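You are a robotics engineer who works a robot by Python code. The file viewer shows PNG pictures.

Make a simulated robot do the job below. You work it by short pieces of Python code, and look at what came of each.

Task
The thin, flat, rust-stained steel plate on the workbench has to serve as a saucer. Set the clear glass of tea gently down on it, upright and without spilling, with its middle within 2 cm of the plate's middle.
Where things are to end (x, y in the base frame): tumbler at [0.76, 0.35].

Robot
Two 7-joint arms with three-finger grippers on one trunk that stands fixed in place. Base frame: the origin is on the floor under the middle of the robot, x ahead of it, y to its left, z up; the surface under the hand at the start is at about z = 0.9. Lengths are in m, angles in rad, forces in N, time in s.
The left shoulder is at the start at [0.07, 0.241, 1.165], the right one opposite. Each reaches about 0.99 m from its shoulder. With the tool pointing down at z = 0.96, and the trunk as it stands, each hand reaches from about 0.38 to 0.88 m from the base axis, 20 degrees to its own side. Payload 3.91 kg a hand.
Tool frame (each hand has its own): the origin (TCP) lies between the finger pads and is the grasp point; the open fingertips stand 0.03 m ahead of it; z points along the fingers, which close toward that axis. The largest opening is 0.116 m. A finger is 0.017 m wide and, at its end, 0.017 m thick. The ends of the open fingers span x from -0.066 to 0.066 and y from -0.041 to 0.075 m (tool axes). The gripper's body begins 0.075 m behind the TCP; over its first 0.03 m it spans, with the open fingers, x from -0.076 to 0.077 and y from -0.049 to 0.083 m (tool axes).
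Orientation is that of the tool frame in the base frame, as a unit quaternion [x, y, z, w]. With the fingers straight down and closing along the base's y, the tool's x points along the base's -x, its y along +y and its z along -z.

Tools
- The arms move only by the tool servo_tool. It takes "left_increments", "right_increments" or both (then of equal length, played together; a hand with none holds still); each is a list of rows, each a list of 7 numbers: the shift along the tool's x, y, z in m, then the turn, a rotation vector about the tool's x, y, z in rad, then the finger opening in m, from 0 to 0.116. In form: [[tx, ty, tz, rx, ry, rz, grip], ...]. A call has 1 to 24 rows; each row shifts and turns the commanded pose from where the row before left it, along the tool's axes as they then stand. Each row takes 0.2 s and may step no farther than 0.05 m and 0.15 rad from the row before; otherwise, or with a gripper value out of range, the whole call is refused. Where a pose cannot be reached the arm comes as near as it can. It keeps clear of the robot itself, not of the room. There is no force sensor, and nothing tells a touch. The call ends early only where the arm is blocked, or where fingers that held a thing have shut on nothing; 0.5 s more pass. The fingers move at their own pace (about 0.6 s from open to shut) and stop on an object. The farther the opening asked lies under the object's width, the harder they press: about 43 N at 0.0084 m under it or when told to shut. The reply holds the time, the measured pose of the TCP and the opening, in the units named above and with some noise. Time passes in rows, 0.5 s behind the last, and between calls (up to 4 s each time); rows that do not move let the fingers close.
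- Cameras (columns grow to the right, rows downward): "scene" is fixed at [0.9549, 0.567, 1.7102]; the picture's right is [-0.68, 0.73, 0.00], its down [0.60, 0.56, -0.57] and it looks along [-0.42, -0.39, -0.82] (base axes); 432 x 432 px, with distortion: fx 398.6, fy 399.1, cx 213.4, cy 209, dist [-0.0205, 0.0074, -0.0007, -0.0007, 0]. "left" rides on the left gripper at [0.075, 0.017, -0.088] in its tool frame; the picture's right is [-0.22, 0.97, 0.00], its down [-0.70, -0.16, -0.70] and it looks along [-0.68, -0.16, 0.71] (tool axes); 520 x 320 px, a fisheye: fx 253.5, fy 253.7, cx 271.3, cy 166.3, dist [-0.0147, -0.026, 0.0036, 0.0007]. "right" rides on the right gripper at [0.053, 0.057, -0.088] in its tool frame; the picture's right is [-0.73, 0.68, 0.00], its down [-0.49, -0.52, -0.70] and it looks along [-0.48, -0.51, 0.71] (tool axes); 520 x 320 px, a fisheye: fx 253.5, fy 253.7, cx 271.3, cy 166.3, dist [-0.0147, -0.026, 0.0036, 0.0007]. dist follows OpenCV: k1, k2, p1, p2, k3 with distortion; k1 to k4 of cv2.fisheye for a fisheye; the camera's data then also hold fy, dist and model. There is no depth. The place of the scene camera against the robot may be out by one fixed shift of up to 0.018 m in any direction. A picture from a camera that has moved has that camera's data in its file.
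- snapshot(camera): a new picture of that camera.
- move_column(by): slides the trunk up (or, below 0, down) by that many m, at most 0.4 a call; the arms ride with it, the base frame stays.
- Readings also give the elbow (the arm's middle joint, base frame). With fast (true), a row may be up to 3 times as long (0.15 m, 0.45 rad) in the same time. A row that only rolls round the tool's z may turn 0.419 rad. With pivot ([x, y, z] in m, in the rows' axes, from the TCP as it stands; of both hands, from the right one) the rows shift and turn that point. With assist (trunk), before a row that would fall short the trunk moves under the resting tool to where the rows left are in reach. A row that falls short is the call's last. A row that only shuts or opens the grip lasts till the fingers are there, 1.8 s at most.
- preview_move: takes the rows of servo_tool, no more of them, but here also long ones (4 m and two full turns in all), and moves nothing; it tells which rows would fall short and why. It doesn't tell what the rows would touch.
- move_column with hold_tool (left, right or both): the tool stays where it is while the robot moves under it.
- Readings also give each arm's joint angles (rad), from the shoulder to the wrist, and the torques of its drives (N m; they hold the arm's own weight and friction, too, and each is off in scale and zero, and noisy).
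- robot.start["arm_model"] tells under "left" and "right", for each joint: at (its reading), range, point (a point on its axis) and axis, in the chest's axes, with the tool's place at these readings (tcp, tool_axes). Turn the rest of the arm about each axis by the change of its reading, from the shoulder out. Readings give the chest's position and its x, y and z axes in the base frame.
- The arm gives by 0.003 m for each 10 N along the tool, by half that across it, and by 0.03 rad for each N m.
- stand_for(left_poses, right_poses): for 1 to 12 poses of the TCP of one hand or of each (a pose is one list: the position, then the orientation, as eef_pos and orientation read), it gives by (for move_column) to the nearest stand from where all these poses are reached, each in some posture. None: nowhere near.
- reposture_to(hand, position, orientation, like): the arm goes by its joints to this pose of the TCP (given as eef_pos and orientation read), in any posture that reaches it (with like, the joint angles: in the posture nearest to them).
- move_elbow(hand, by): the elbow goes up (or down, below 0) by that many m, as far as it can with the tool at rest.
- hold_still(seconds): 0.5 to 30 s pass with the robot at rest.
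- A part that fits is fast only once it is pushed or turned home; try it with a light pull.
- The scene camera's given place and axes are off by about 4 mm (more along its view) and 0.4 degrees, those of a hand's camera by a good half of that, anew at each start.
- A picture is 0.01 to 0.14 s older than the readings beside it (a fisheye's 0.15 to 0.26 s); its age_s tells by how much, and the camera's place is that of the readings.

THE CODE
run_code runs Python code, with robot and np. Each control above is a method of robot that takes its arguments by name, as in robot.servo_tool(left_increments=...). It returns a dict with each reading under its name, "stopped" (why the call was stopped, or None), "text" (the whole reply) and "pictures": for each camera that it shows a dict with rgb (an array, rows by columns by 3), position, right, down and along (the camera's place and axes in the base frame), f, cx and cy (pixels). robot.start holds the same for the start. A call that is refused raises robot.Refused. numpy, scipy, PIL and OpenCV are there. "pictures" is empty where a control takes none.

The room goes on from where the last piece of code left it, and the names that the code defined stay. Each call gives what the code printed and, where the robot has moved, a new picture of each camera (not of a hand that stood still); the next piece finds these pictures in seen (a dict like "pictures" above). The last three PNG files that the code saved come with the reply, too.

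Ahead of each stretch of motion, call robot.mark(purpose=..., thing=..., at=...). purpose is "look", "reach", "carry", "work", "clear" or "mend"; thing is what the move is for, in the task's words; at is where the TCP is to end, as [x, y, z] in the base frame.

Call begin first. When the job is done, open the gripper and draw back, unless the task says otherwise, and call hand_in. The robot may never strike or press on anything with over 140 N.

Request:
begin()

```text
The code runs in /workdir/runs/start0.
time: 0.0
left_eef_pos: [0.5614, 0.4372, 1.1848]
left_orientation: [0.002, 1.0, 0.001, 0.0]
left_width: 0.1161
left_joint angles: [2.815, 0.031, -0.447, 1.588, 0.546, -1.477, -0.047]
left_joint torques: [21.18, -8.18, -3.05, -9.98, -0.28, -0.01, 0.25]
left_elbow: [0.2189, 0.2679, 1.5046]
right_eef_pos: [0.5746, -0.1219, 1.1525]
right_orientation: [0.001, 1.0, 0.0, 0.0]
right_width: 0.1159
right_joint angles: [2.796, 0.084, 0.358, 1.676, 0.182, -1.384, 0.791]
right_joint torques: [15.69, 3.26, 1.65, -8.42, 0.14, 0.0, -0.1]
right_elbow: [0.2238, -0.2562, 1.5011]
trunk travel left (down, up): [-0.702, 0.138]
chest position: [0.004, 0.0002, 1.1647]
chest axes: [[1.0, -0.0004, -0.0036], [0.0004, 1.0, -0.0007], [0.0036, 0.0007, 1.0]]
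at 0 s; pictures: scene, right, left
```

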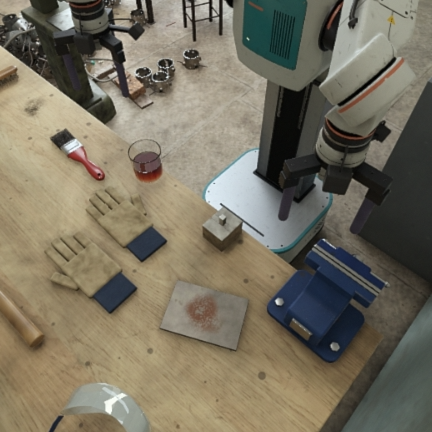

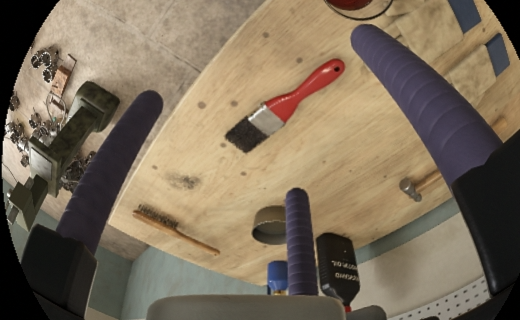

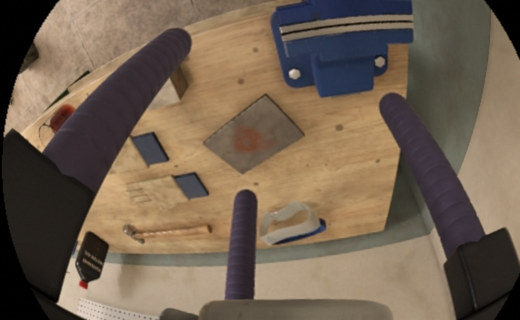

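```python
import cv2, json
from PIL import Image
S=robot.start
print(S.keys())
for k,v in S['pictures'].items():
    print(k,{a:b for a,b in v.items() if a!='rgb'})
print(S['arm_model'])
P=S['pictures']
def up(img,name,box=None,s=3):
    im=Image.fromarray(img)
    if box: im=im.crop(box)
    im=im.resize((im.width*s,im.height*s),Image.BICUBIC); im.save(name)
up(P['scene']['rgb'],'a.png',None,3)
up(P['scene']['rgb'],'b.png',(110,120,190,200),12)
up(P['left']['rgb'],'c.png',None,3)
```

```text
dict_keys(['stopped', 'text', 'time', 'left_eef_pos', 'left_orientation', 'left_width', 'left_joint angles', 'left_joint torques', 'left_elbow', 'right_eef_pos', 'right_orientation', 'right_width', 'right_joint angles', 'right_joint torques', 'right_elbow', 'trunk travel left (down, up)', 'chest position', 'chest axes', 'pictures', 'arm_model'])
scene {'position': array([0.9549, 0.567 , 1.7102]), 'right': array([-0.6848,  0.7287,  0.    ]), 'down': array([ 0.5973,  0.5613, -0.5728]), 'along': array([-0.4174, -0.3923, -0.8197]), 'f': 398.6, 'cx': 213.4, 'cy': 209.0, 'fy': 399.1, 'dist': array([-0.0205,  0.0074, -0.0007, -0.0007,  0.    ]), 'model': 'radial', 'age_s': 0.027}
right {'position': array([ 0.5216, -0.0653,  1.2405]), 'right': array([ 0.7329,  0.6803, -0.0011]), 'down': array([ 0.4875, -0.5241,  0.6983]), 'along': array([ 0.4745, -0.5123, -0.7158]), 'f': 253.5, 'cx': 271.3, 'cy': 166.3, 'fy': 253.7, 'dist': array([-0.0147, -0.026 ,  0.0036,  0.0007]), 'model': 'fisheye', 'age_s': 0.192}
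left {'position': array([0.4861, 0.4541, 1.2725]), 'right': array([ 0.2251,  0.9743, -0.0013]), 'down': array([ 0.6968, -0.1602,  0.6992]), 'along': array([ 0.6811, -0.1584, -0.7149]), 'f': 253.5, 'cx': 271.3, 'cy': 166.3, 'fy': 253.7, 'dist': array([-0.0147, -0.026 ,  0.0036,  0.0007]), 'model': 'fisheye', 'age_s': 0.228}
{'left': {'at': [2.81469, 0.03229, -0.44663, 1.5879, 0.54576, -1.47585, -0.04643], 'range': [[-1.15192, 2.96706], [-0.40143, 2.56563], [-2.56563, 2.56563], [0.03491, 2.51327], [-2.86234, 2.86234], [-2.86234, 2.86234], [-3.00197, 3.00197]], 'point': [[0.0658, 0.1642, 0.0007], [0.0658, 0.2402, 0.0008], [0.101, 0.2437, 0.106], [0.211, 0.2659, 0.3418], [0.3272, 0.321, 0.3331], [0.5513, 0.4353, 0.2495], [0.5516, 0.4354, 0.1945]], 'axis': [[0.0, -1.0, -0.0007], [-0.9482, -0.0002, 0.3177], [-0.3175, -0.0316, -0.9477], [-0.4188, 0.9013, 0.1103], [-0.8452, -0.4314, 0.3155], [0.0365, -0.8653, 0.4999], [-0.0065, -0.0006, 1.0]], 'slides': [False, False, False, False, False, False, False], 'tcp': [0.5527, 0.4355, 0.0245], 'tool_axes': [[-1.0, 0.0005, -0.0065], [0.0005, 1.0, 0.0006], [0.0065, 0.0006, -1.0]]}, 'right': {'at': [2.79549, 0.08325, 0.35849, 1.67639, 0.18117, -1.38335, 0.79081], 'range': [[-1.15192, 2.96706], [-0.40143, 2.56563], [-2.56563, 2.56563], [0.03491, 2.51327], [-2.86234, 2.86234], [-2.86234, 2.86234], [-3.00197, 3.00197]], 'point': [[0.0658, -0.1659, 0.0005], [0.0658, -0.2418, 0.0004], [0.1029, -0.2511, 0.1047], [0.2186, -0.2615, 0.3385], [0.3388, -0.2185, 0.32], [0.5645, -0.1239, 0.2182], [0.5649, -0.1239, 0.1632]], 'axis': [[0.0, -1.0, -0.0007], [0.9419, 0.0002, -0.3358], [0.3346, -0.0838, 0.9386], [-0.3043, 0.9331, 0.1918], [0.8516, 0.3567, -0.384], [0.6186, -0.6091, -0.4964], [0.0067, 0.0006, -1.0]], 'slides': [False, False, False, False, False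, False, False], 'tcp': [0.5661, -0.1238, -0.0068], 'tool_axes': [[-1.0, 0.0006, -0.0067], [0.0006, 1.0, 0.0006], [0.0067, 0.0006, -1.0]]}}
at 0 s; pictures: a.png, b.png, c.png
```

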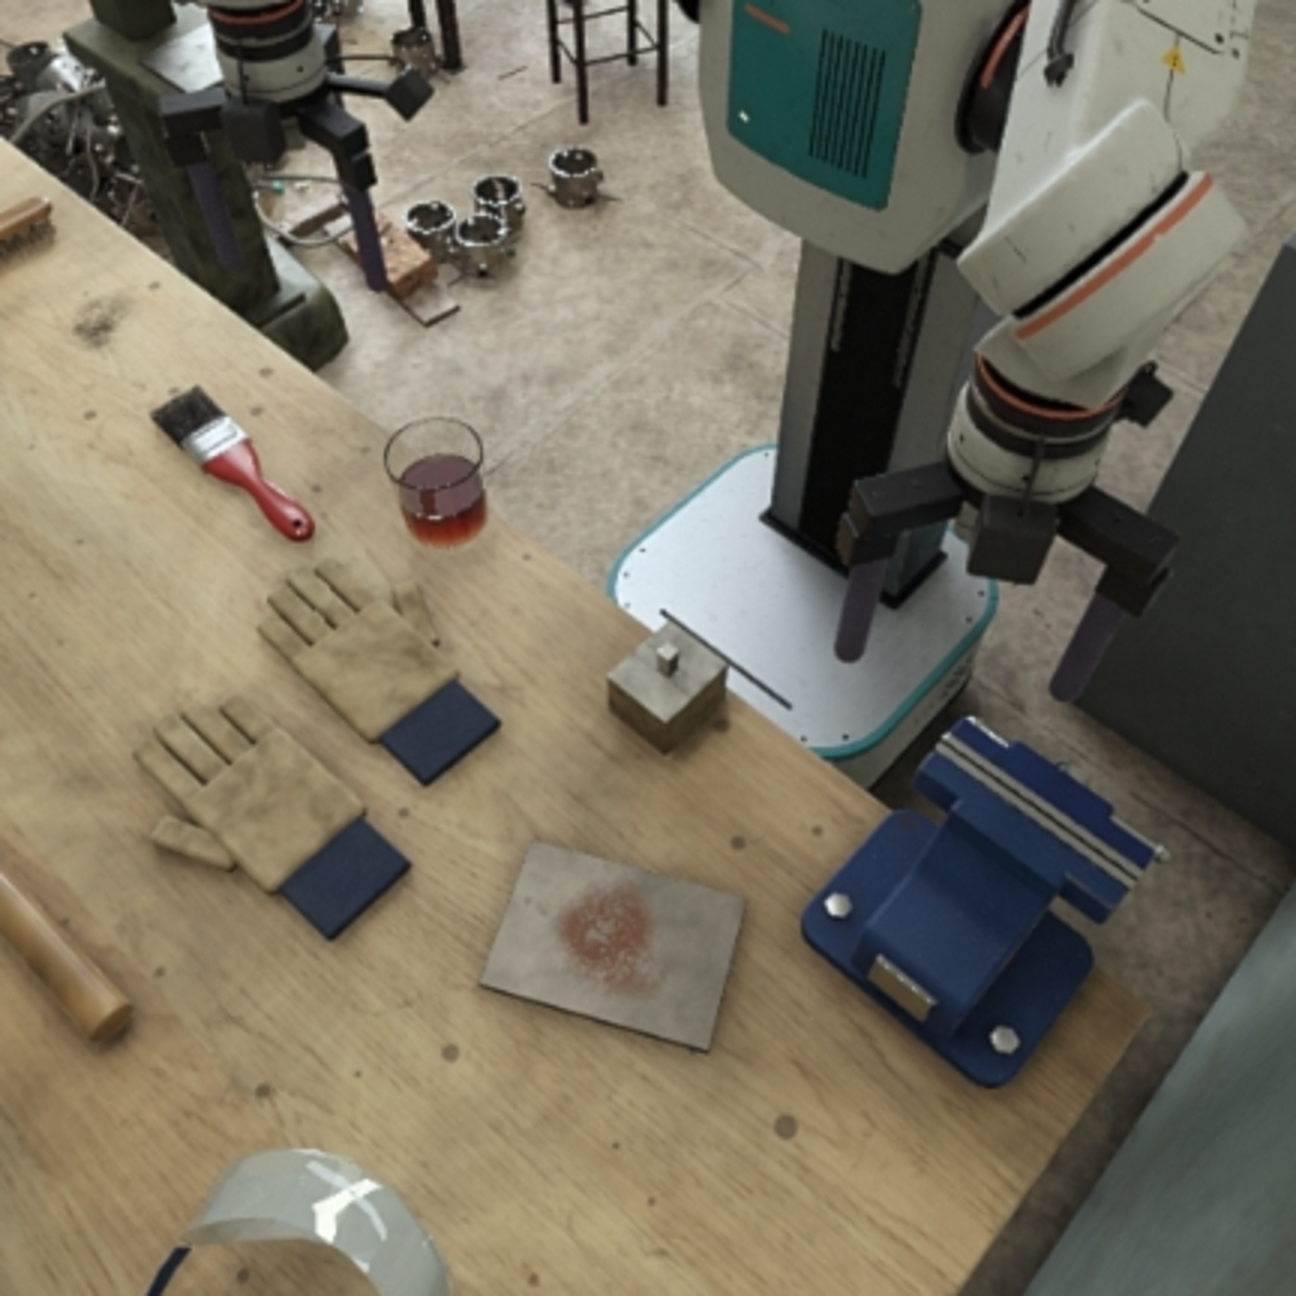

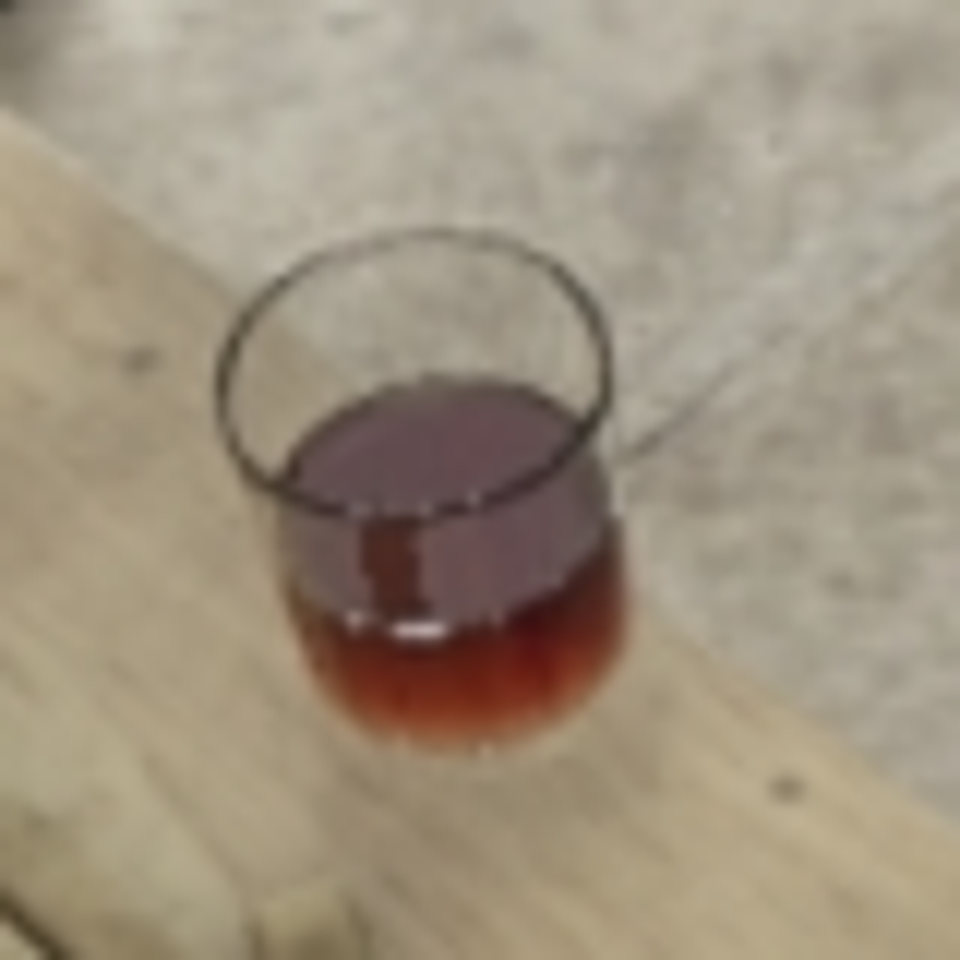

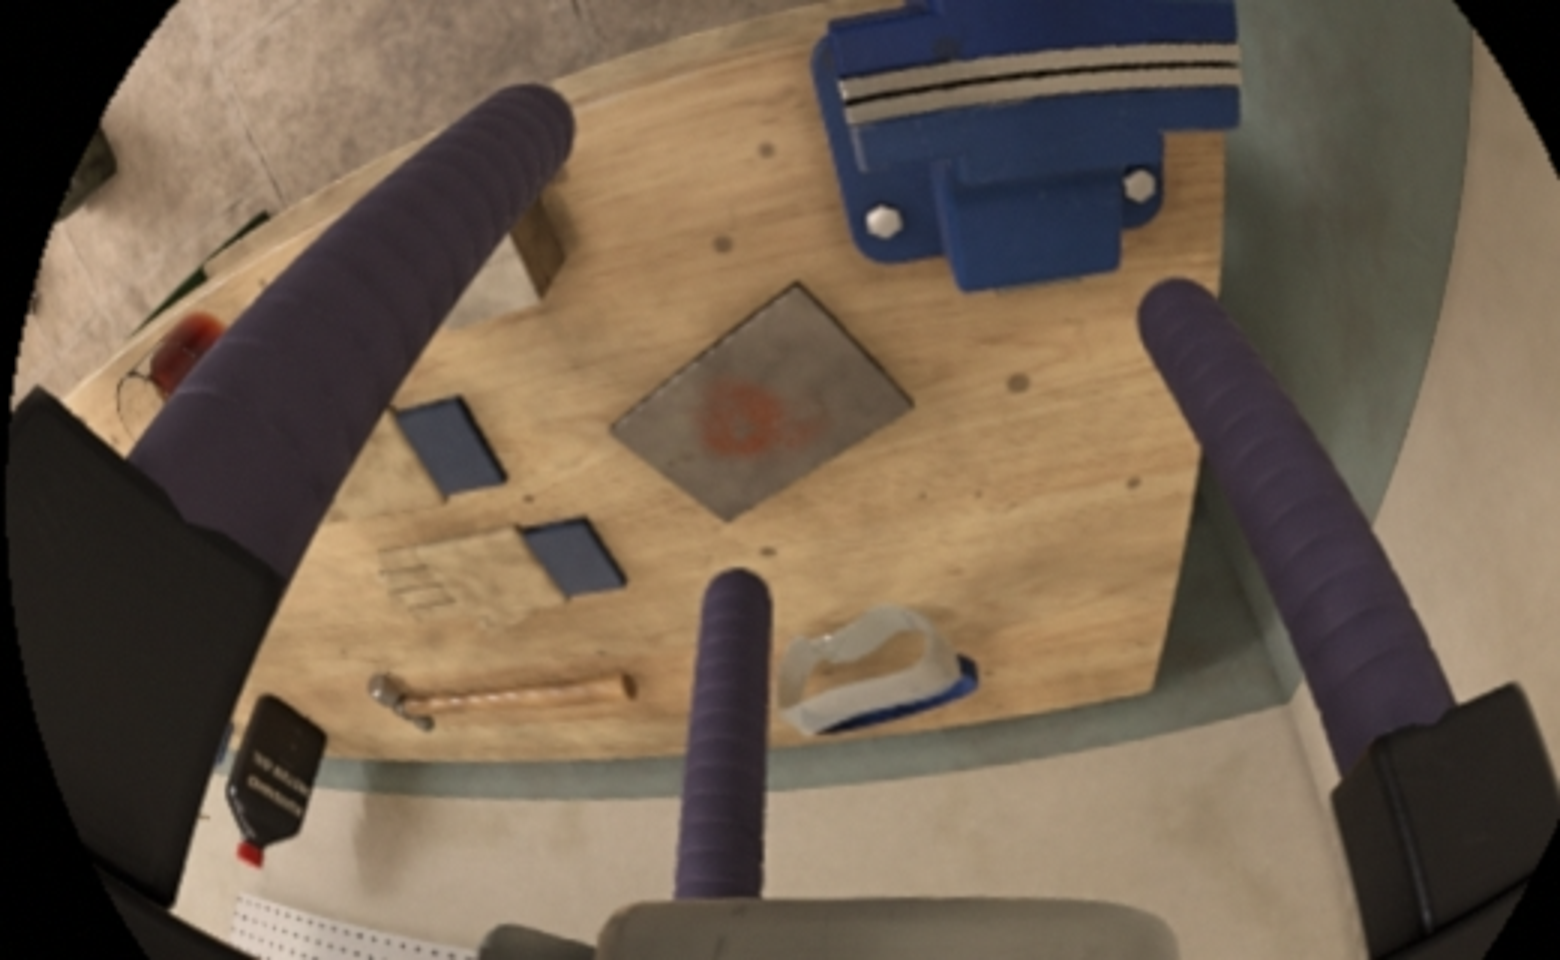

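```python
from scipy.spatial.transform import Rotation as Rot
from scipy.optimize import least_squares
def Kof(c): return np.array([[c['f'],0,c['cx']],[0,c['fy'],c['cy']],[0,0,1.]])
def Rof(c): return np.array([c['right'],c['down'],c['along']],float)
def ray(c,uv):
    p=np.array(uv,float).reshape(-1,1,2)
    if c['model']=='fisheye': n=cv2.fisheye.undistortPoints(p,Kof(c),np.array(c['dist'],float)[:4])
    else: n=cv2.undistortPoints(p,Kof(c),np.array(c['dist'],float))
    n=n.reshape(-1,2); d=np.c_[n,np.ones(len(n))]@Rof(c)
    d/=np.linalg.norm(d,axis=1,keepdims=True)
    return d[0] if len(d)==1 else d
def proj(c,X):
    X=np.atleast_2d(X); q=(X-c['position'])@Rof(c).T
    if c['model']=='fisheye':
        r=np.hypot(q[:,0],q[:,1]); th=np.arctan2(r,q[:,2]); k=c['dist']
        td=th*(1+k[0]*th**2+k[1]*th**4+k[2]*th**6+k[3]*th**8)
        return np.c_[c['cx']+c['f']*td*q[:,0]/r,c['cy']+c['fy']*td*q[:,1]/r]
    uv,_=cv2.projectPoints(q.reshape(-1,1,3),np.zeros(3),np.zeros(3),Kof(c),np.array(c['dist'],float))
    return uv.reshape(-1,2)
def onz(c,uv,z):
    d=ray(c,uv); return c['position']+d*(z-c['position'][2])/d[2]
def tri(obs):
    A=np.zeros((3,3));b=np.zeros(3)
    for c,uv in obs:
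        d=ray(c,uv);M=np.eye(3)-np.outer(d,d);A+=M;b+=M@c['position']
    X=np.linalg.solve(A,b)
    return X,[np.linalg.norm(np.cross(X-c['position'],ray(c,uv))) for c,uv in obs]
np.set_printoptions(precision=4,suppress=True)
def px(u,v,s=3,o=(0,0)): return ((u+.5)/s-.5+o[0],(v+.5)/s-.5+o[1])
sc,lc,rc=P['scene'],P['left'],P['right']
pairs={'c1':((535,842),(611,430)),'c2':((746,896),(797,284)),'c3':((708,1047),(913,405)),'c4':((481,983),(728,521)),
'k1':((738,843),(723,244)),'k2':((817,831),(766,150)),'k3':((785,1127),(1018,383)),'k4':((450,1052),(768,552)),'k5':((404,813),(528,498)),'b1':((838,905),(883,221)),'b2':((1004,1040),(1139,185)),'blk':((666,722),(541,301))}
for k,(a,b) in pairs.items():
    print(k,tri([(sc,px(*a)),(lc,px(*b))]),onz(sc,px(*a),.9),onz(lc,px(*b),.9))
up(rc['rgb'],'a.png',None,3)
up(rc['rgb'],'b.png',(310,0,410,50),10)
up(lc['rgb'],'c.png',(25,90,95,160),12)
```

```text
c1 (array([0.7401, 0.2622, 0.9145]), [np.float64(0.0026735238561215184), np.float64(0.0026735238561215557)]) [0.7356 0.2537 0.9   ] [0.75   0.2575 0.9   ]
c2 (array([0.6681, 0.4001, 0.9189]), [np.float64(0.0019863382682694213), np.float64(0.0019863382682693376)]) [0.6613 0.394  0.9   ] [0.6775 0.3993 0.9   ]
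c3 (array([0.7632, 0.448 , 0.9154]), [np.float64(0.0011712581244689422), np.float64(0.001171258124468852)]) [0.7596 0.4445 0.9   ] [0.7748 0.449  0.9   ]
c4 (array([0.836 , 0.3092, 0.9126]), [np.float64(0.00250455281079063), np.float64(0.0025045528107906414)]) [0.8338 0.3025 0.9   ] [0.8476 0.3069 0.9   ]
k1 (array([0.6389, 0.3679, 0.9123]), [np.float64(0.0017161730858537441), np.float64(0.0017161730858537675)]) [0.6339 0.363  0.9   ] [0.6439 0.3668 0.9   ]
k2 (array([0.5933, 0.4036, 0.9147]), [np.float64(0.0011604851826163445), np.float64(0.001160485182616303)]) [0.5866 0.3994 0.9   ] [0.5975 0.4028 0.9   ]
k3 (array([0.7655, 0.5145, 0.9075]), [np.float64(0.00016240193151693705), np.float64(0.0001624019315170299)]) [0.7637 0.5141 0.9   ] [0.7712 0.5155 0.9   ]
k4 (array([0.88  , 0.3256, 0.9056]), [np.float64(0.002002177373176415), np.float64(0.002002177373176444)]) [0.8794 0.3218 0.9   ] [0.8855 0.3258 0.9   ]
k5 (array([0.7885, 0.1716, 0.9059]), [np.float64(0.0028878713435162777), np.float64(0.0028878713435162686)]) [0.7863 0.1655 0.9   ] [0.7929 0.1706 0.9   ]
b1 (array([0.6353, 0.4519, 0.9336]), [np.float64(0.0005979980442148772), np.float64(0.0005979980442147783)]) [0.6216 0.4463 0.9   ] [0.65   0.4523 0.9   ]
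b2 (array([0.6349, 0.584 , 0.9323]), [np.float64(0.0016643998564234942), np.float64(0.0016643998564235792)]) [0.6209 0.5862 0.9   ] [0.6496 0.5945 0.9   ]
blk (array([0.6225, 0.2819, 0.9603]), [np.float64(0.0035406749910649065), np.float64(0.0035406749910647786)]) [0.5944 0.2549 0.9   ] [0.6487 0.2533 0.9   ]
at 0 s; pictures: a.png, b.png, c.png
```

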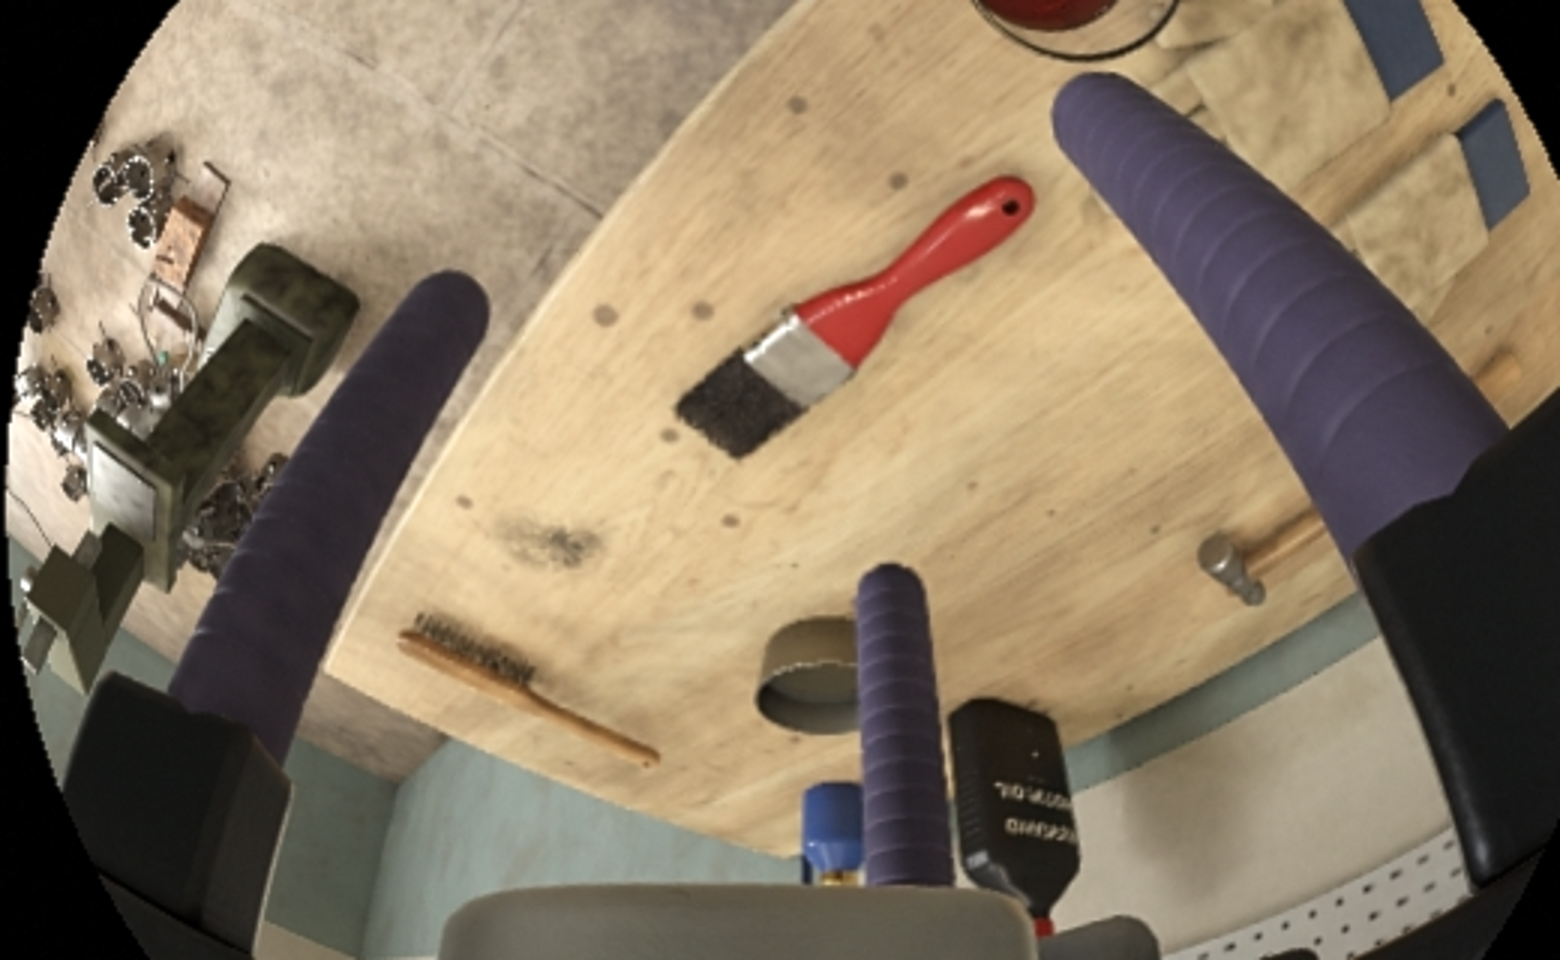

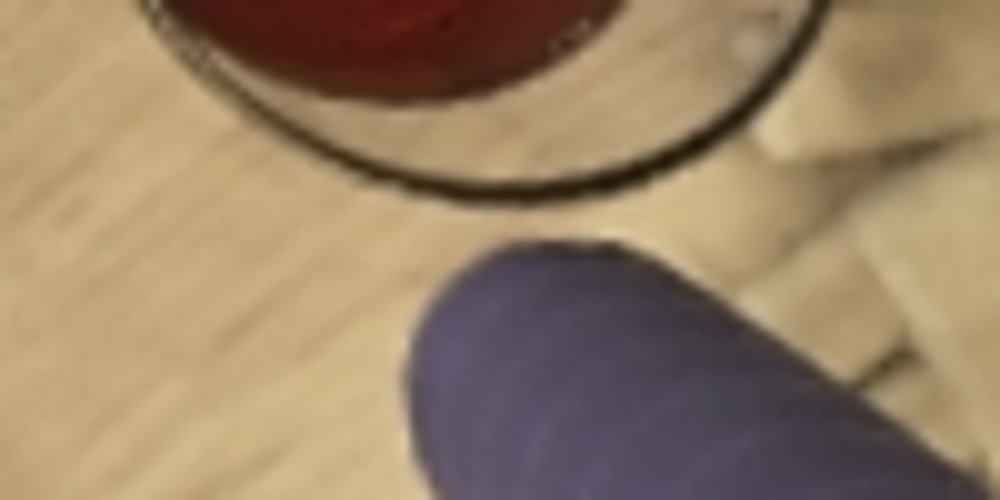

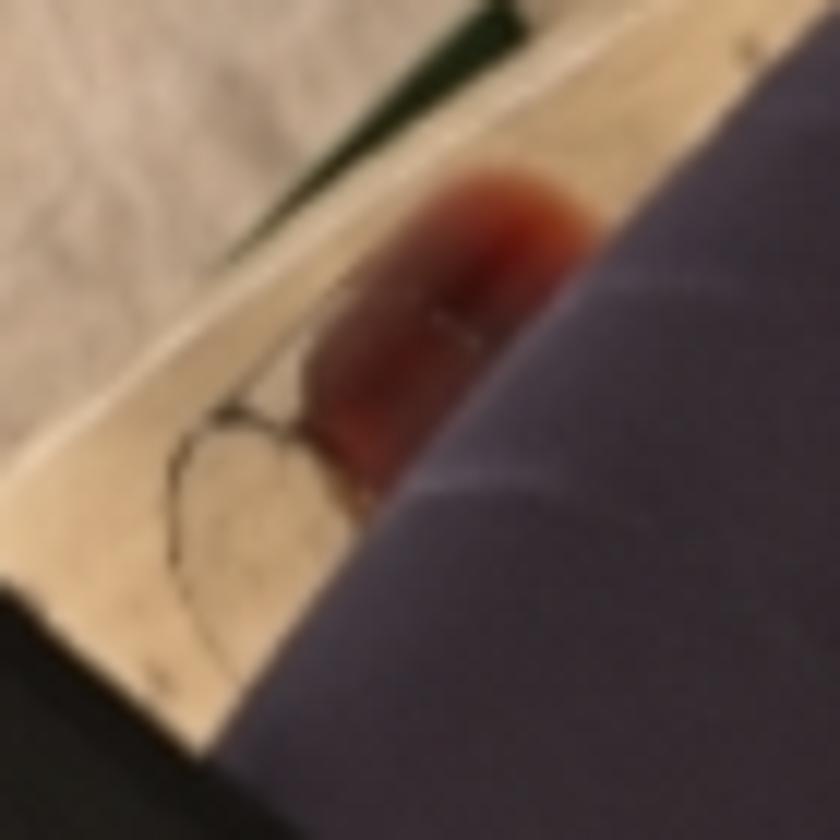

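```python
def pose(r,h): return np.array(r[h+'_eef_pos']),Rot.from_quat(r[h+'_orientation']).as_matrix()
tips=np.array([[0,.0665,.0215],[-.0576,-.0333,.0215],[.0576,-.0333,.0215]])
for h in ('left','right'):
    p,R=pose(S,h); print(h,(proj(sc,p+tips@R.T)+.5)*3-.5)
# average a few still pictures
def avg(cam,n=6):
    L=[robot.snapshot(camera=cam)['pictures'][cam] for _ in range(n)]
    c=dict(L[-1]); c['rgb']=np.mean([l['rgb'].astype(float) for l in L],0).round().astype(np.uint8)
    for k in ('position','right','down','along'): c[k]=np.mean([l[k] for l in L],0)
    return c
sc2=avg('scene',4)
up(sc2['rgb'],'a.png',(110,120,190,200),12)
up(sc2['rgb'],'b.png',(265,160,395,250),9)
up(sc2['rgb'],'c.png',(45,20,155,110),9)
```

```text
left [[1058.6983  708.0811]
 [ 844.6002  666.3484]
 [ 965.4462  546.7116]]
right [[378.3096 294.704 ]
 [233.3451 271.5896]
 [354.2456 202.5096]]
at 0 s; pictures: a.png, b.png, c.png
```

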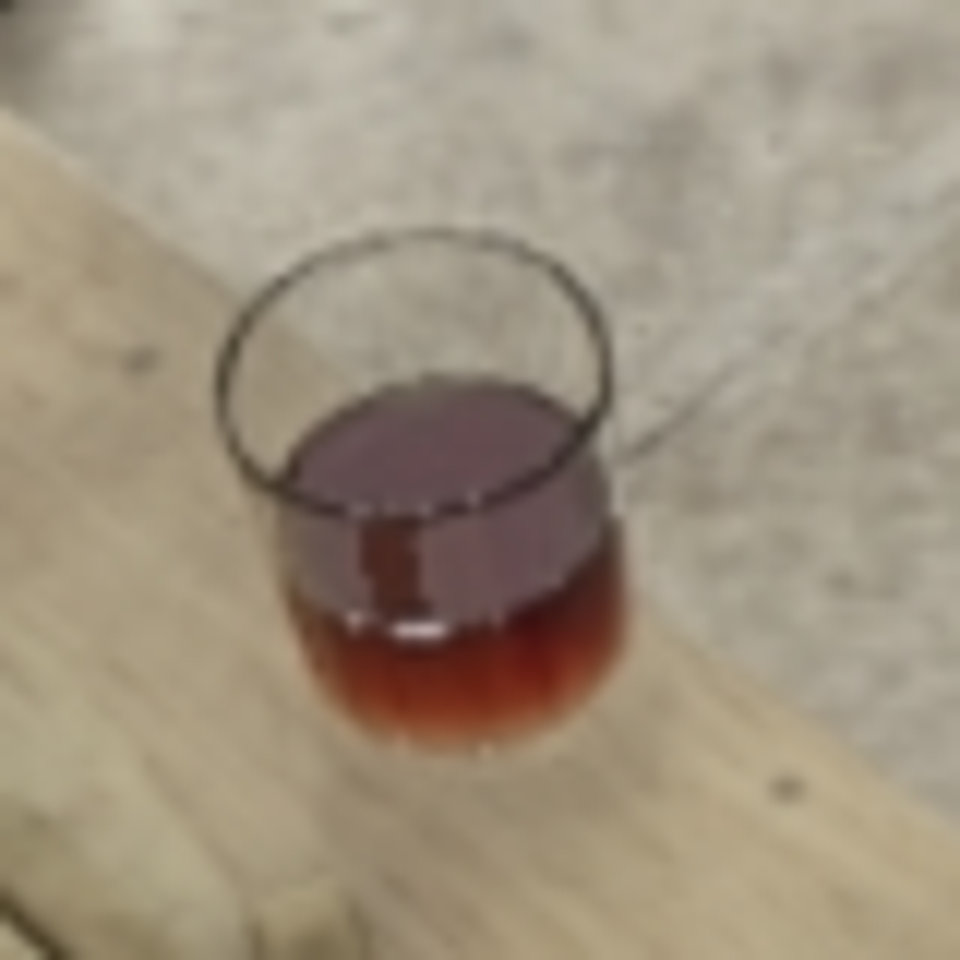

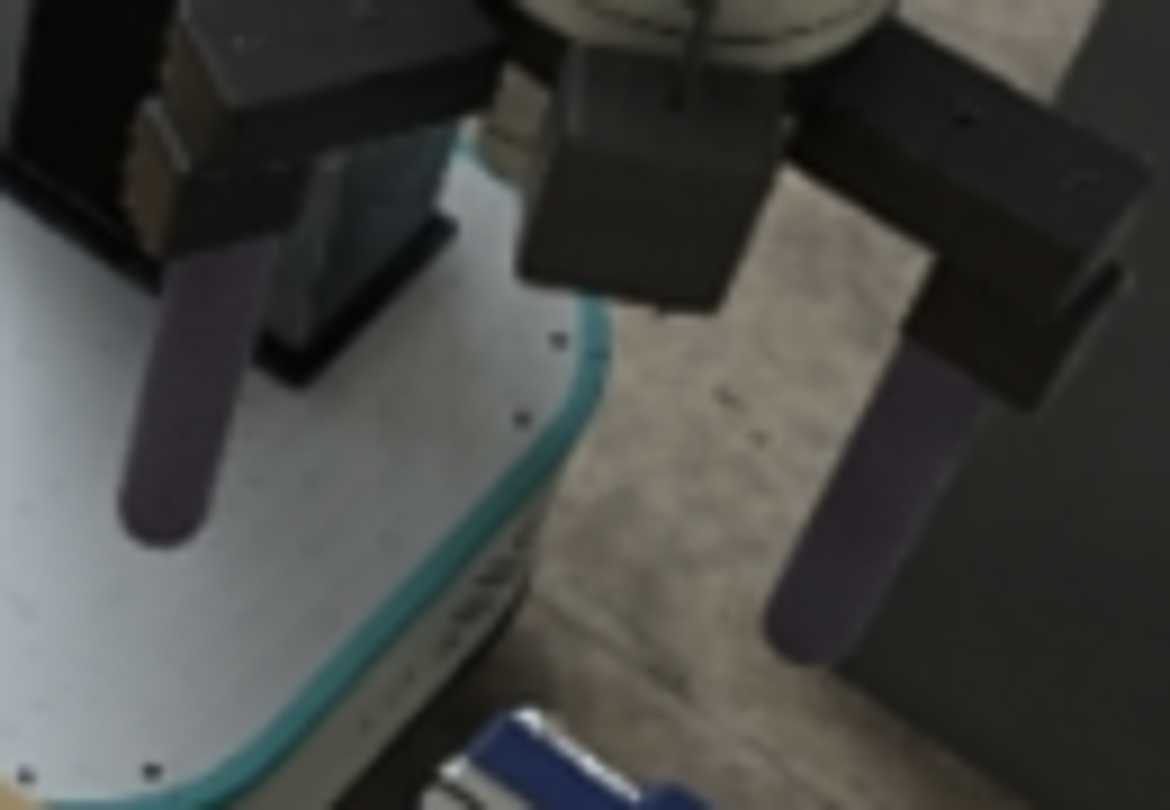

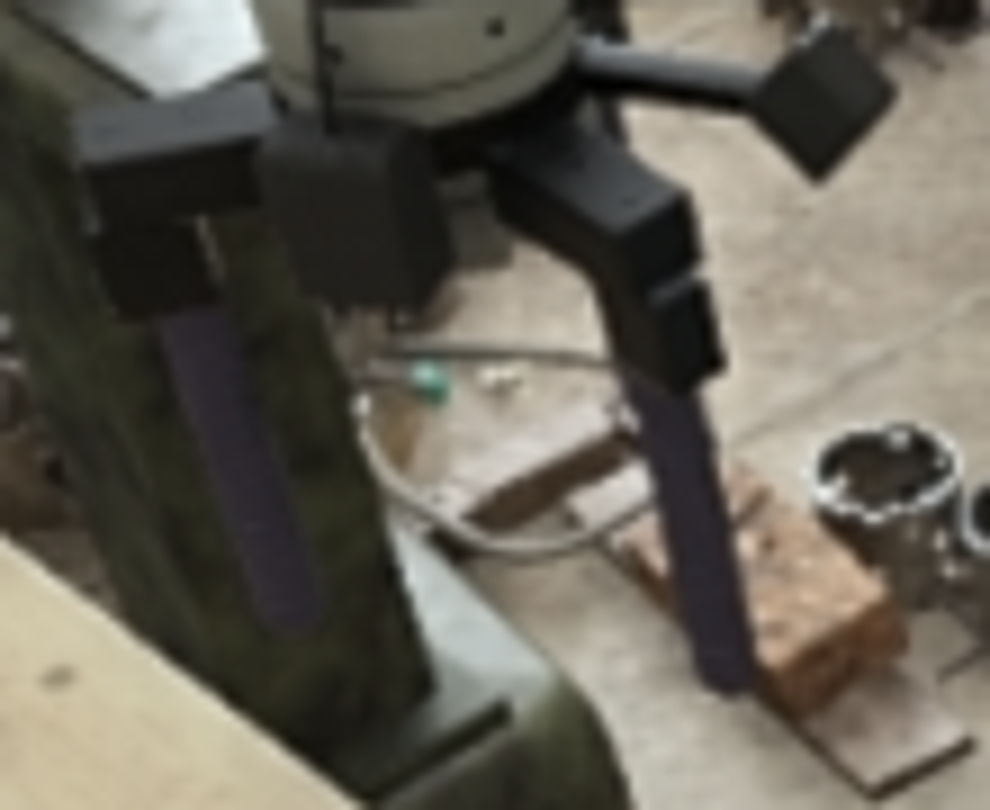

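```python
def adj(c,v):
    c=dict(c); c['position']=np.array(c['position'])+v[:3]; R=Rot.from_rotvec(v[3:6]).as_matrix()
    for k in ('right','down','along'): c[k]=R@np.array(c[k])
    return c
pl,Rl=pose(S,'left'); pr,Rr=pose(S,'right')
print((proj(lc,pl+tips@Rl.T)+.5)*3-.5,(proj(rc,pr+tips@Rr.T)+.5)*3-.5)
tipobs=[(0,pl+Rl@tips[0],px(808,622,9,(265,160))),(0,pl+Rl@tips[1],px(162,505,9,(265,160))),
        (0,pr+Rr@tips[0],px(727,665,9,(45,20))),(0,pr+Rr@tips[1],px(292,605,9,(45,20)))]
pts=[] # (kind,[(cam,uv)])
for k,(a,b) in pairs.items():
    o=[(0,px(*a)),(1,px(*b))]
    if k=='k5': o.append((2,px(1451,90)))
    pts.append(({'c':'plate','k':'table'}.get(k[0],'free'),o))
for a,b,k in [((266,372),(605,315),'table'),((256,411),(702,311),'table'),((316,489),(898,181),'table'),((90,414),(730,521),'table'),((154,286),(463,502),'table'),((296,522),(1011,207),'free')]:
    pts.append((k,[(0,px(*a)),(2,px(*b))]))
rim=[(0,px(u,v,12,(110,120))) for u,v in [(222,390),(245,325),(320,260),(430,233),(540,255),(592,310),(606,375),(580,440),(520,485),(400,517),(320,510),(255,475)]]
rim+=[(2,px(u,v,10,(310,0))) for u,v in [(260,115),(350,165),(450,190),(550,192),(650,168),(740,112),(800,40)]]
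rim+=[(1,px(u,v,12,(25,90))) for u,v in [(230,411),(290,430),(185,450),(173,500),(178,570),(215,655)]]
def circ_res(c,uv,cen,r):
    X=onz(c,uv,cen[2]); d=X-cen; d=d/np.linalg.norm(d); t=np.array([-d[1],d[0],0])
    a,b=proj(c,np.array([cen+r*d,cen+r*d+1e-4*t])); tt=(b-a)/np.linalg.norm(b-a); e=np.array(uv)-a
    return tt[0]*e[1]-tt[1]*e[0]
cams0=[sc,lc,rc]
def res(x):
    cs=[adj(c,x[6*i:6*i+6]) for i,c in enumerate(cams0)]
    r=list(x[:3]/.012)+list(x[3:6]/.005)
    for i in (1,2): r+=list(x[6*i:6*i+3]/.002)+list(x[6*i+3:6*i+6]/.004)
    zt,zp=x[18:20]; g=x[20:24]; X=x[24:].reshape(-1,3)
    for ci,p,uv in tipobs: r+=list((proj(cs[ci],p)[0]-uv)/.7)
    for (k,o),p in zip(pts,X):
        for ci,uv in o: r+=list((proj(cs[ci],p)[0]-uv)/.5)
        if k=='table': r.append((p[2]-zt)/.0003)
        if k=='plate': r.append((p[2]-zp)/.0003)
    for ci,uv in rim: r.append(circ_res(cs[ci],uv,g[:3],g[3])/.5)
    return np.array(r)
x0=np.r_[np.zeros(18),.9,.905,.6,.06,1.0,.04,np.concatenate([tri([(cams0[i],uv) for i,uv in o])[0] for k,o in pts])]
sol=least_squares(res,x0,x_scale=.01); x=sol.x
sd=np.sqrt(np.diag(np.linalg.inv(sol.jac.T@sol.jac)))
print(x[:18].reshape(3,6),'\nz',x[18:20],sd[18:20],'\nglass',x[20:24],sd[20:24],np.sqrt(np.mean(sol.fun**2)),np.abs(sol.fun).max())
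X=x[24:].reshape(-1,3); print(X); print('plate',X[:4].mean(0))
scA=adj(sc,x[:6]); lcA=adj(lc,x[6:12]); rcA=adj(rc,x[12:18])
```

```text
[[1181.8934  322.9925]
 [ 733.6226  603.0868]
 [ 519.3192  126.9682]] [[1117.0467  131.7937]
 [ 899.465   604.5487]
 [ 454.7419  322.5202]]
[[ 0.0053  0.0036 -0.009  -0.0036 -0.002  -0.0049]
 [-0.0015  0.      0.0004  0.0021 -0.0008 -0.0025]
 [ 0.002  -0.0007  0.0002 -0.0012 -0.0009  0.0015]] 
z [0.8987 0.9058] [0.0021 0.0022] 
glass [ 0.5853 -0.0121  0.9902  0.039 ] [0.0011 0.0015 0.0016 0.0003] 0.3324118697047067 1.1282419007628828
[[ 0.7445  0.2607  0.9058]
 [ 0.6731  0.4     0.9058]
 [ 0.7695  0.4488  0.9058]
 [ 0.8413  0.3086  0.9058]
 [ 0.6431  0.367   0.8987]
 [ 0.5966  0.4032  0.8987]
 [ 0.772   0.5162  0.8987]
 [ 0.8858  0.325   0.8987]
 [ 0.7927  0.1697  0.8987]
 [ 0.6401  0.4529  0.9203]
 [ 0.6402  0.5877  0.9201]
 [ 0.6256  0.28    0.9492]
 [ 0.5768 -0.2868  0.8987]
 [ 0.6151 -0.2508  0.8987]
 [ 0.6374 -0.1317  0.8987]
 [ 0.724  -0.363   0.8987]
 [ 0.5768 -0.4768  0.8987]
 [ 0.6786 -0.0999  0.914 ]]
plate [0.7571 0.3545 0.9058]
at 0 s; pictures: none, as the robot has not moved
```

```python
G=x[20:24].copy()
tea=[px(u,v,12,(110,120)) for u,v in [(278,530),(300,460),(370,400),(470,378),(560,405),(605,470),(603,540),(550,595),(450,635),(340,625),(295,590)]]
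s2=least_squares(lambda y:[circ_res(scA,uv,np.r_[G[:2],y[0]],y[1]) for uv in tea],[.95,.035]); print('tea top',s2.x,s2.fun)
bot=[px(u,v,12,(110,120)) for u,v in [(325,690),(380,738),(460,755),(540,735),(600,680),(627,620)]]
s3=least_squares(lambda y:[circ_res(scA,uv,np.r_[G[:2],y[0]],y[1]) for uv in bot],[.92,.03]); print('tea bottom',s3.x,s3.fun)
Rd=np.diag([-1.,1,-1]); qd=[0,1,0,0]
two=[[.585,-.012,.96]+qd,[.757,.3545,.966]+qd]
for kw in ('left_poses','right_poses'):
    try: print(kw,robot.stand_for(**{kw:two})['text'])
    except Exception as e: print(e)
def ease(n,a=.3):
    t=(np.arange(n)+.5)/n; v=np.minimum(1,np.minimum(t,1-t)/a); v=np.sin(v*np.pi/2)**1.5
    return np.cumsum(v)/v.sum()
def rows_for(p0,R0,pts,grip,R1=None):
    n=len(pts); R1=R0 if R1 is None else R1
    rv=Rot.from_matrix(R0.T@R1).as_rotvec()/n; out=[]; p=np.array(p0); R=R0.copy()
    g=np.broadcast_to(grip,(n,))
    for q,gi in zip(pts,g):
        out.append([float(v) for v in np.r_[R.T@(q-p),rv,gi]]); p=q; R=R@Rot.from_rotvec(rv).as_matrix()
    return out
def bez(ctrl,s):
    from scipy.special import comb
    ctrl=np.array(ctrl,float); n=len(ctrl)-1; t=np.linspace(0,1,800)[:,None]
    C=sum(comb(n,i)*t**i*(1-t)**(n-i)*ctrl[i] for i in range(n+1))
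    L=np.r_[0,np.cumsum(np.linalg.norm(np.diff(C,axis=0),axis=1))]
    return np.array([np.interp(np.array(s)*L[-1],L,C[:,k]) for k in range(3)]).T
pre=np.array([G[0],G[1],1.06])
n=15
Lp=bez([pl,[.58,.06,1.15],pre],ease(n))
Rp=bez([pr,pr+[0,-.16,0]],np.r_[ease(8),np.ones(n-8)])
Lr=rows_for(pl,Rl,Lp,.116,Rd); Rr_=rows_for(pr,Rr,Rp,.116)
print(np.linalg.norm(np.array(Lr)[:,:3],axis=1))
print('alone:',robot.preview_move(left_increments=Lr+[[0,0,.1,0,0,0,.116]])['text'])
print('both:',robot.preview_move(left_increments=Lr+[[0,0,.1,0,0,0,.116],[0,0,-.1,0,0,0,.116],[-.172,.366,0,0,0,0,.116],[0,0,.095,0,0,0,.116]],right_increments=Rr_+[[0,0,0,0,0,0,.116]]*4)['text'])
```

```text
tea top [0.9497 0.0354] [-0.3818 -0.4098  0.0552  0.3782  0.2865 -0.3042  0.0028 -0.3358 -0.0545
  0.5146  0.3757]
tea bottom [0.9098 0.0337] [ 0.0057  0.0323  0.1924  0.0745 -0.4304  0.1438]
left_poses by: 0.1
right_poses by: None
[0.0031 0.0152 0.0289 0.0393 0.0431 0.0431 0.0431 0.0431 0.0431 0.0431
 0.0431 0.0392 0.0289 0.0152 0.0031]
alone: left hand would fall short: row 14, 15, 16 (row 14: the arm would meet the robot's body; short by 0.008 m and 0.0 rad; the last pose is in reach with the trunk moved by 0.1 m; with assist the robot looks for a place from which the rows are in reach)
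both: every row is in reach
at 0 s; pictures: scene
```

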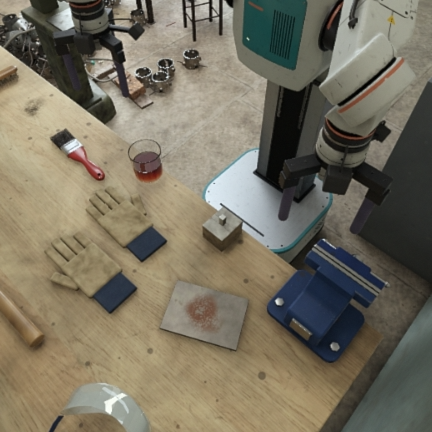

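```python
robot.mark(purpose="reach",thing="clear glass of tea",at=[float(G[0]),float(G[1]),0.96])
r1=robot.servo_tool(left_increments=Lr,right_increments=Rr_)
print(r1['stopped'],r1['text'])
```

```text
None time: 4.0
left_eef_pos: [0.5853, -0.0148, 1.062]
left_orientation: [-0.004, 1.0, -0.001, -0.001]
left_width: 0.1161
left_joint angles: [2.625, -0.192, 0.438, 1.569, 0.264, -1.204, 0.846]
left_joint torques: [23.61, 9.21, 0.3, -9.23, -0.21, -0.05, 0.24]
left_elbow: [0.2727, 0.1568, 1.4623]
right_eef_pos: [0.5732, -0.2836, 1.1539]
right_orientation: [0.001, 1.0, 0.0, 0.0]
right_width: 0.1159
right_joint angles: [2.857, 0.297, 0.148, 1.719, 0.051, -1.41, 0.602]
right_joint torques: [14.62, -5.87, 2.59, -8.46, 0.15, -0.13, -0.18]
right_elbow: [0.2001, -0.3464, 1.498]
left joints allow a turn about the tool's z of: [5.411, -0.349]
right joints allow a turn about the tool's z of: [2.618, -5.061]
trunk travel left (down, up): [-0.702, 0.138]
chest position: [0.0033, -0.0016, 1.1639]
chest axes: [[1.0, 0.0, -0.0036], [0.0, 1.0, 0.001], [0.0036, -0.001, 1.0]]
at 4 s; pictures: scene, right, left
```

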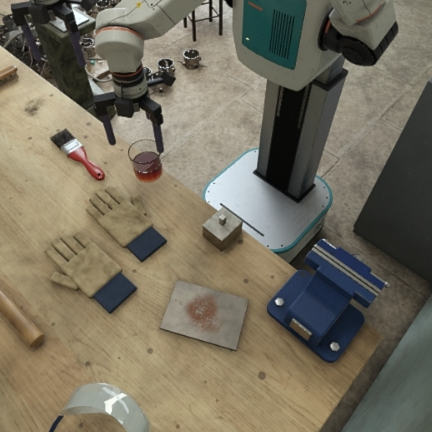

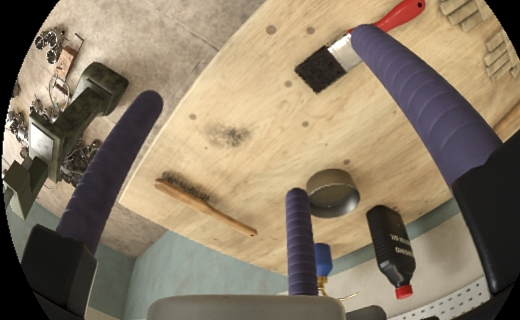

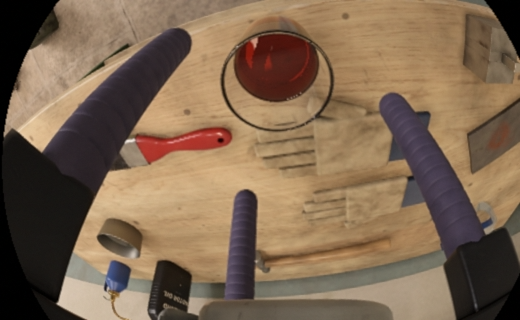

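```python
l2=avg('left',4); s_2=avg('scene',2)
rr=robot.snapshot(camera='left'); print(rr['text'][:400]); print({k:v for k,v in l2.items() if k!='rgb'})
def circle(cen,r,n=72):
    a=np.linspace(0,2*np.pi,n,endpoint=False); return np.array(cen)+r*np.c_[np.cos(a),np.sin(a),0*a]
def overlay(c,rgb,curves,name,box,s):
    im=np.array(Image.fromarray(rgb).crop(box).resize(((box[2]-box[0])*s,(box[3]-box[1])*s),Image.BICUBIC))
    for cu in curves:
        for u,v in (proj(c,cu)-box[:2]+.5)*s-.5: cv2.circle(im,(int(round(u)),int(round(v))),2,(0,255,0),-1)
    Image.fromarray(im).save(name)
l2A=adj(l2,x[6:12])
overlay(l2A,l2['rgb'],[circle(G[:3],G[3]),circle([G[0],G[1],.899],.035)],'a.png',(205,0,355,145),7)
up(l2['rgb'],'b.png',None,3)
up(s_2['rgb'],'c.png',(85,85,195,195),9)
```

```text
taken
{'position': array([0.5097, 0.0031, 1.152 ]), 'right': array([ 0.2159,  0.9764, -0.0022]), 'down': array([ 0.6987, -0.1529,  0.6988]), 'along': array([ 0.682 , -0.1524, -0.7152]), 'f': 253.5, 'cx': 271.3, 'cy': 166.3, 'fy': 253.7, 'dist': array([-0.0147, -0.026 ,  0.0036,  0.0007]), 'model': 'fisheye', 'age_s': 0.2}
at 4 s; pictures: a.png, b.png, c.png
```

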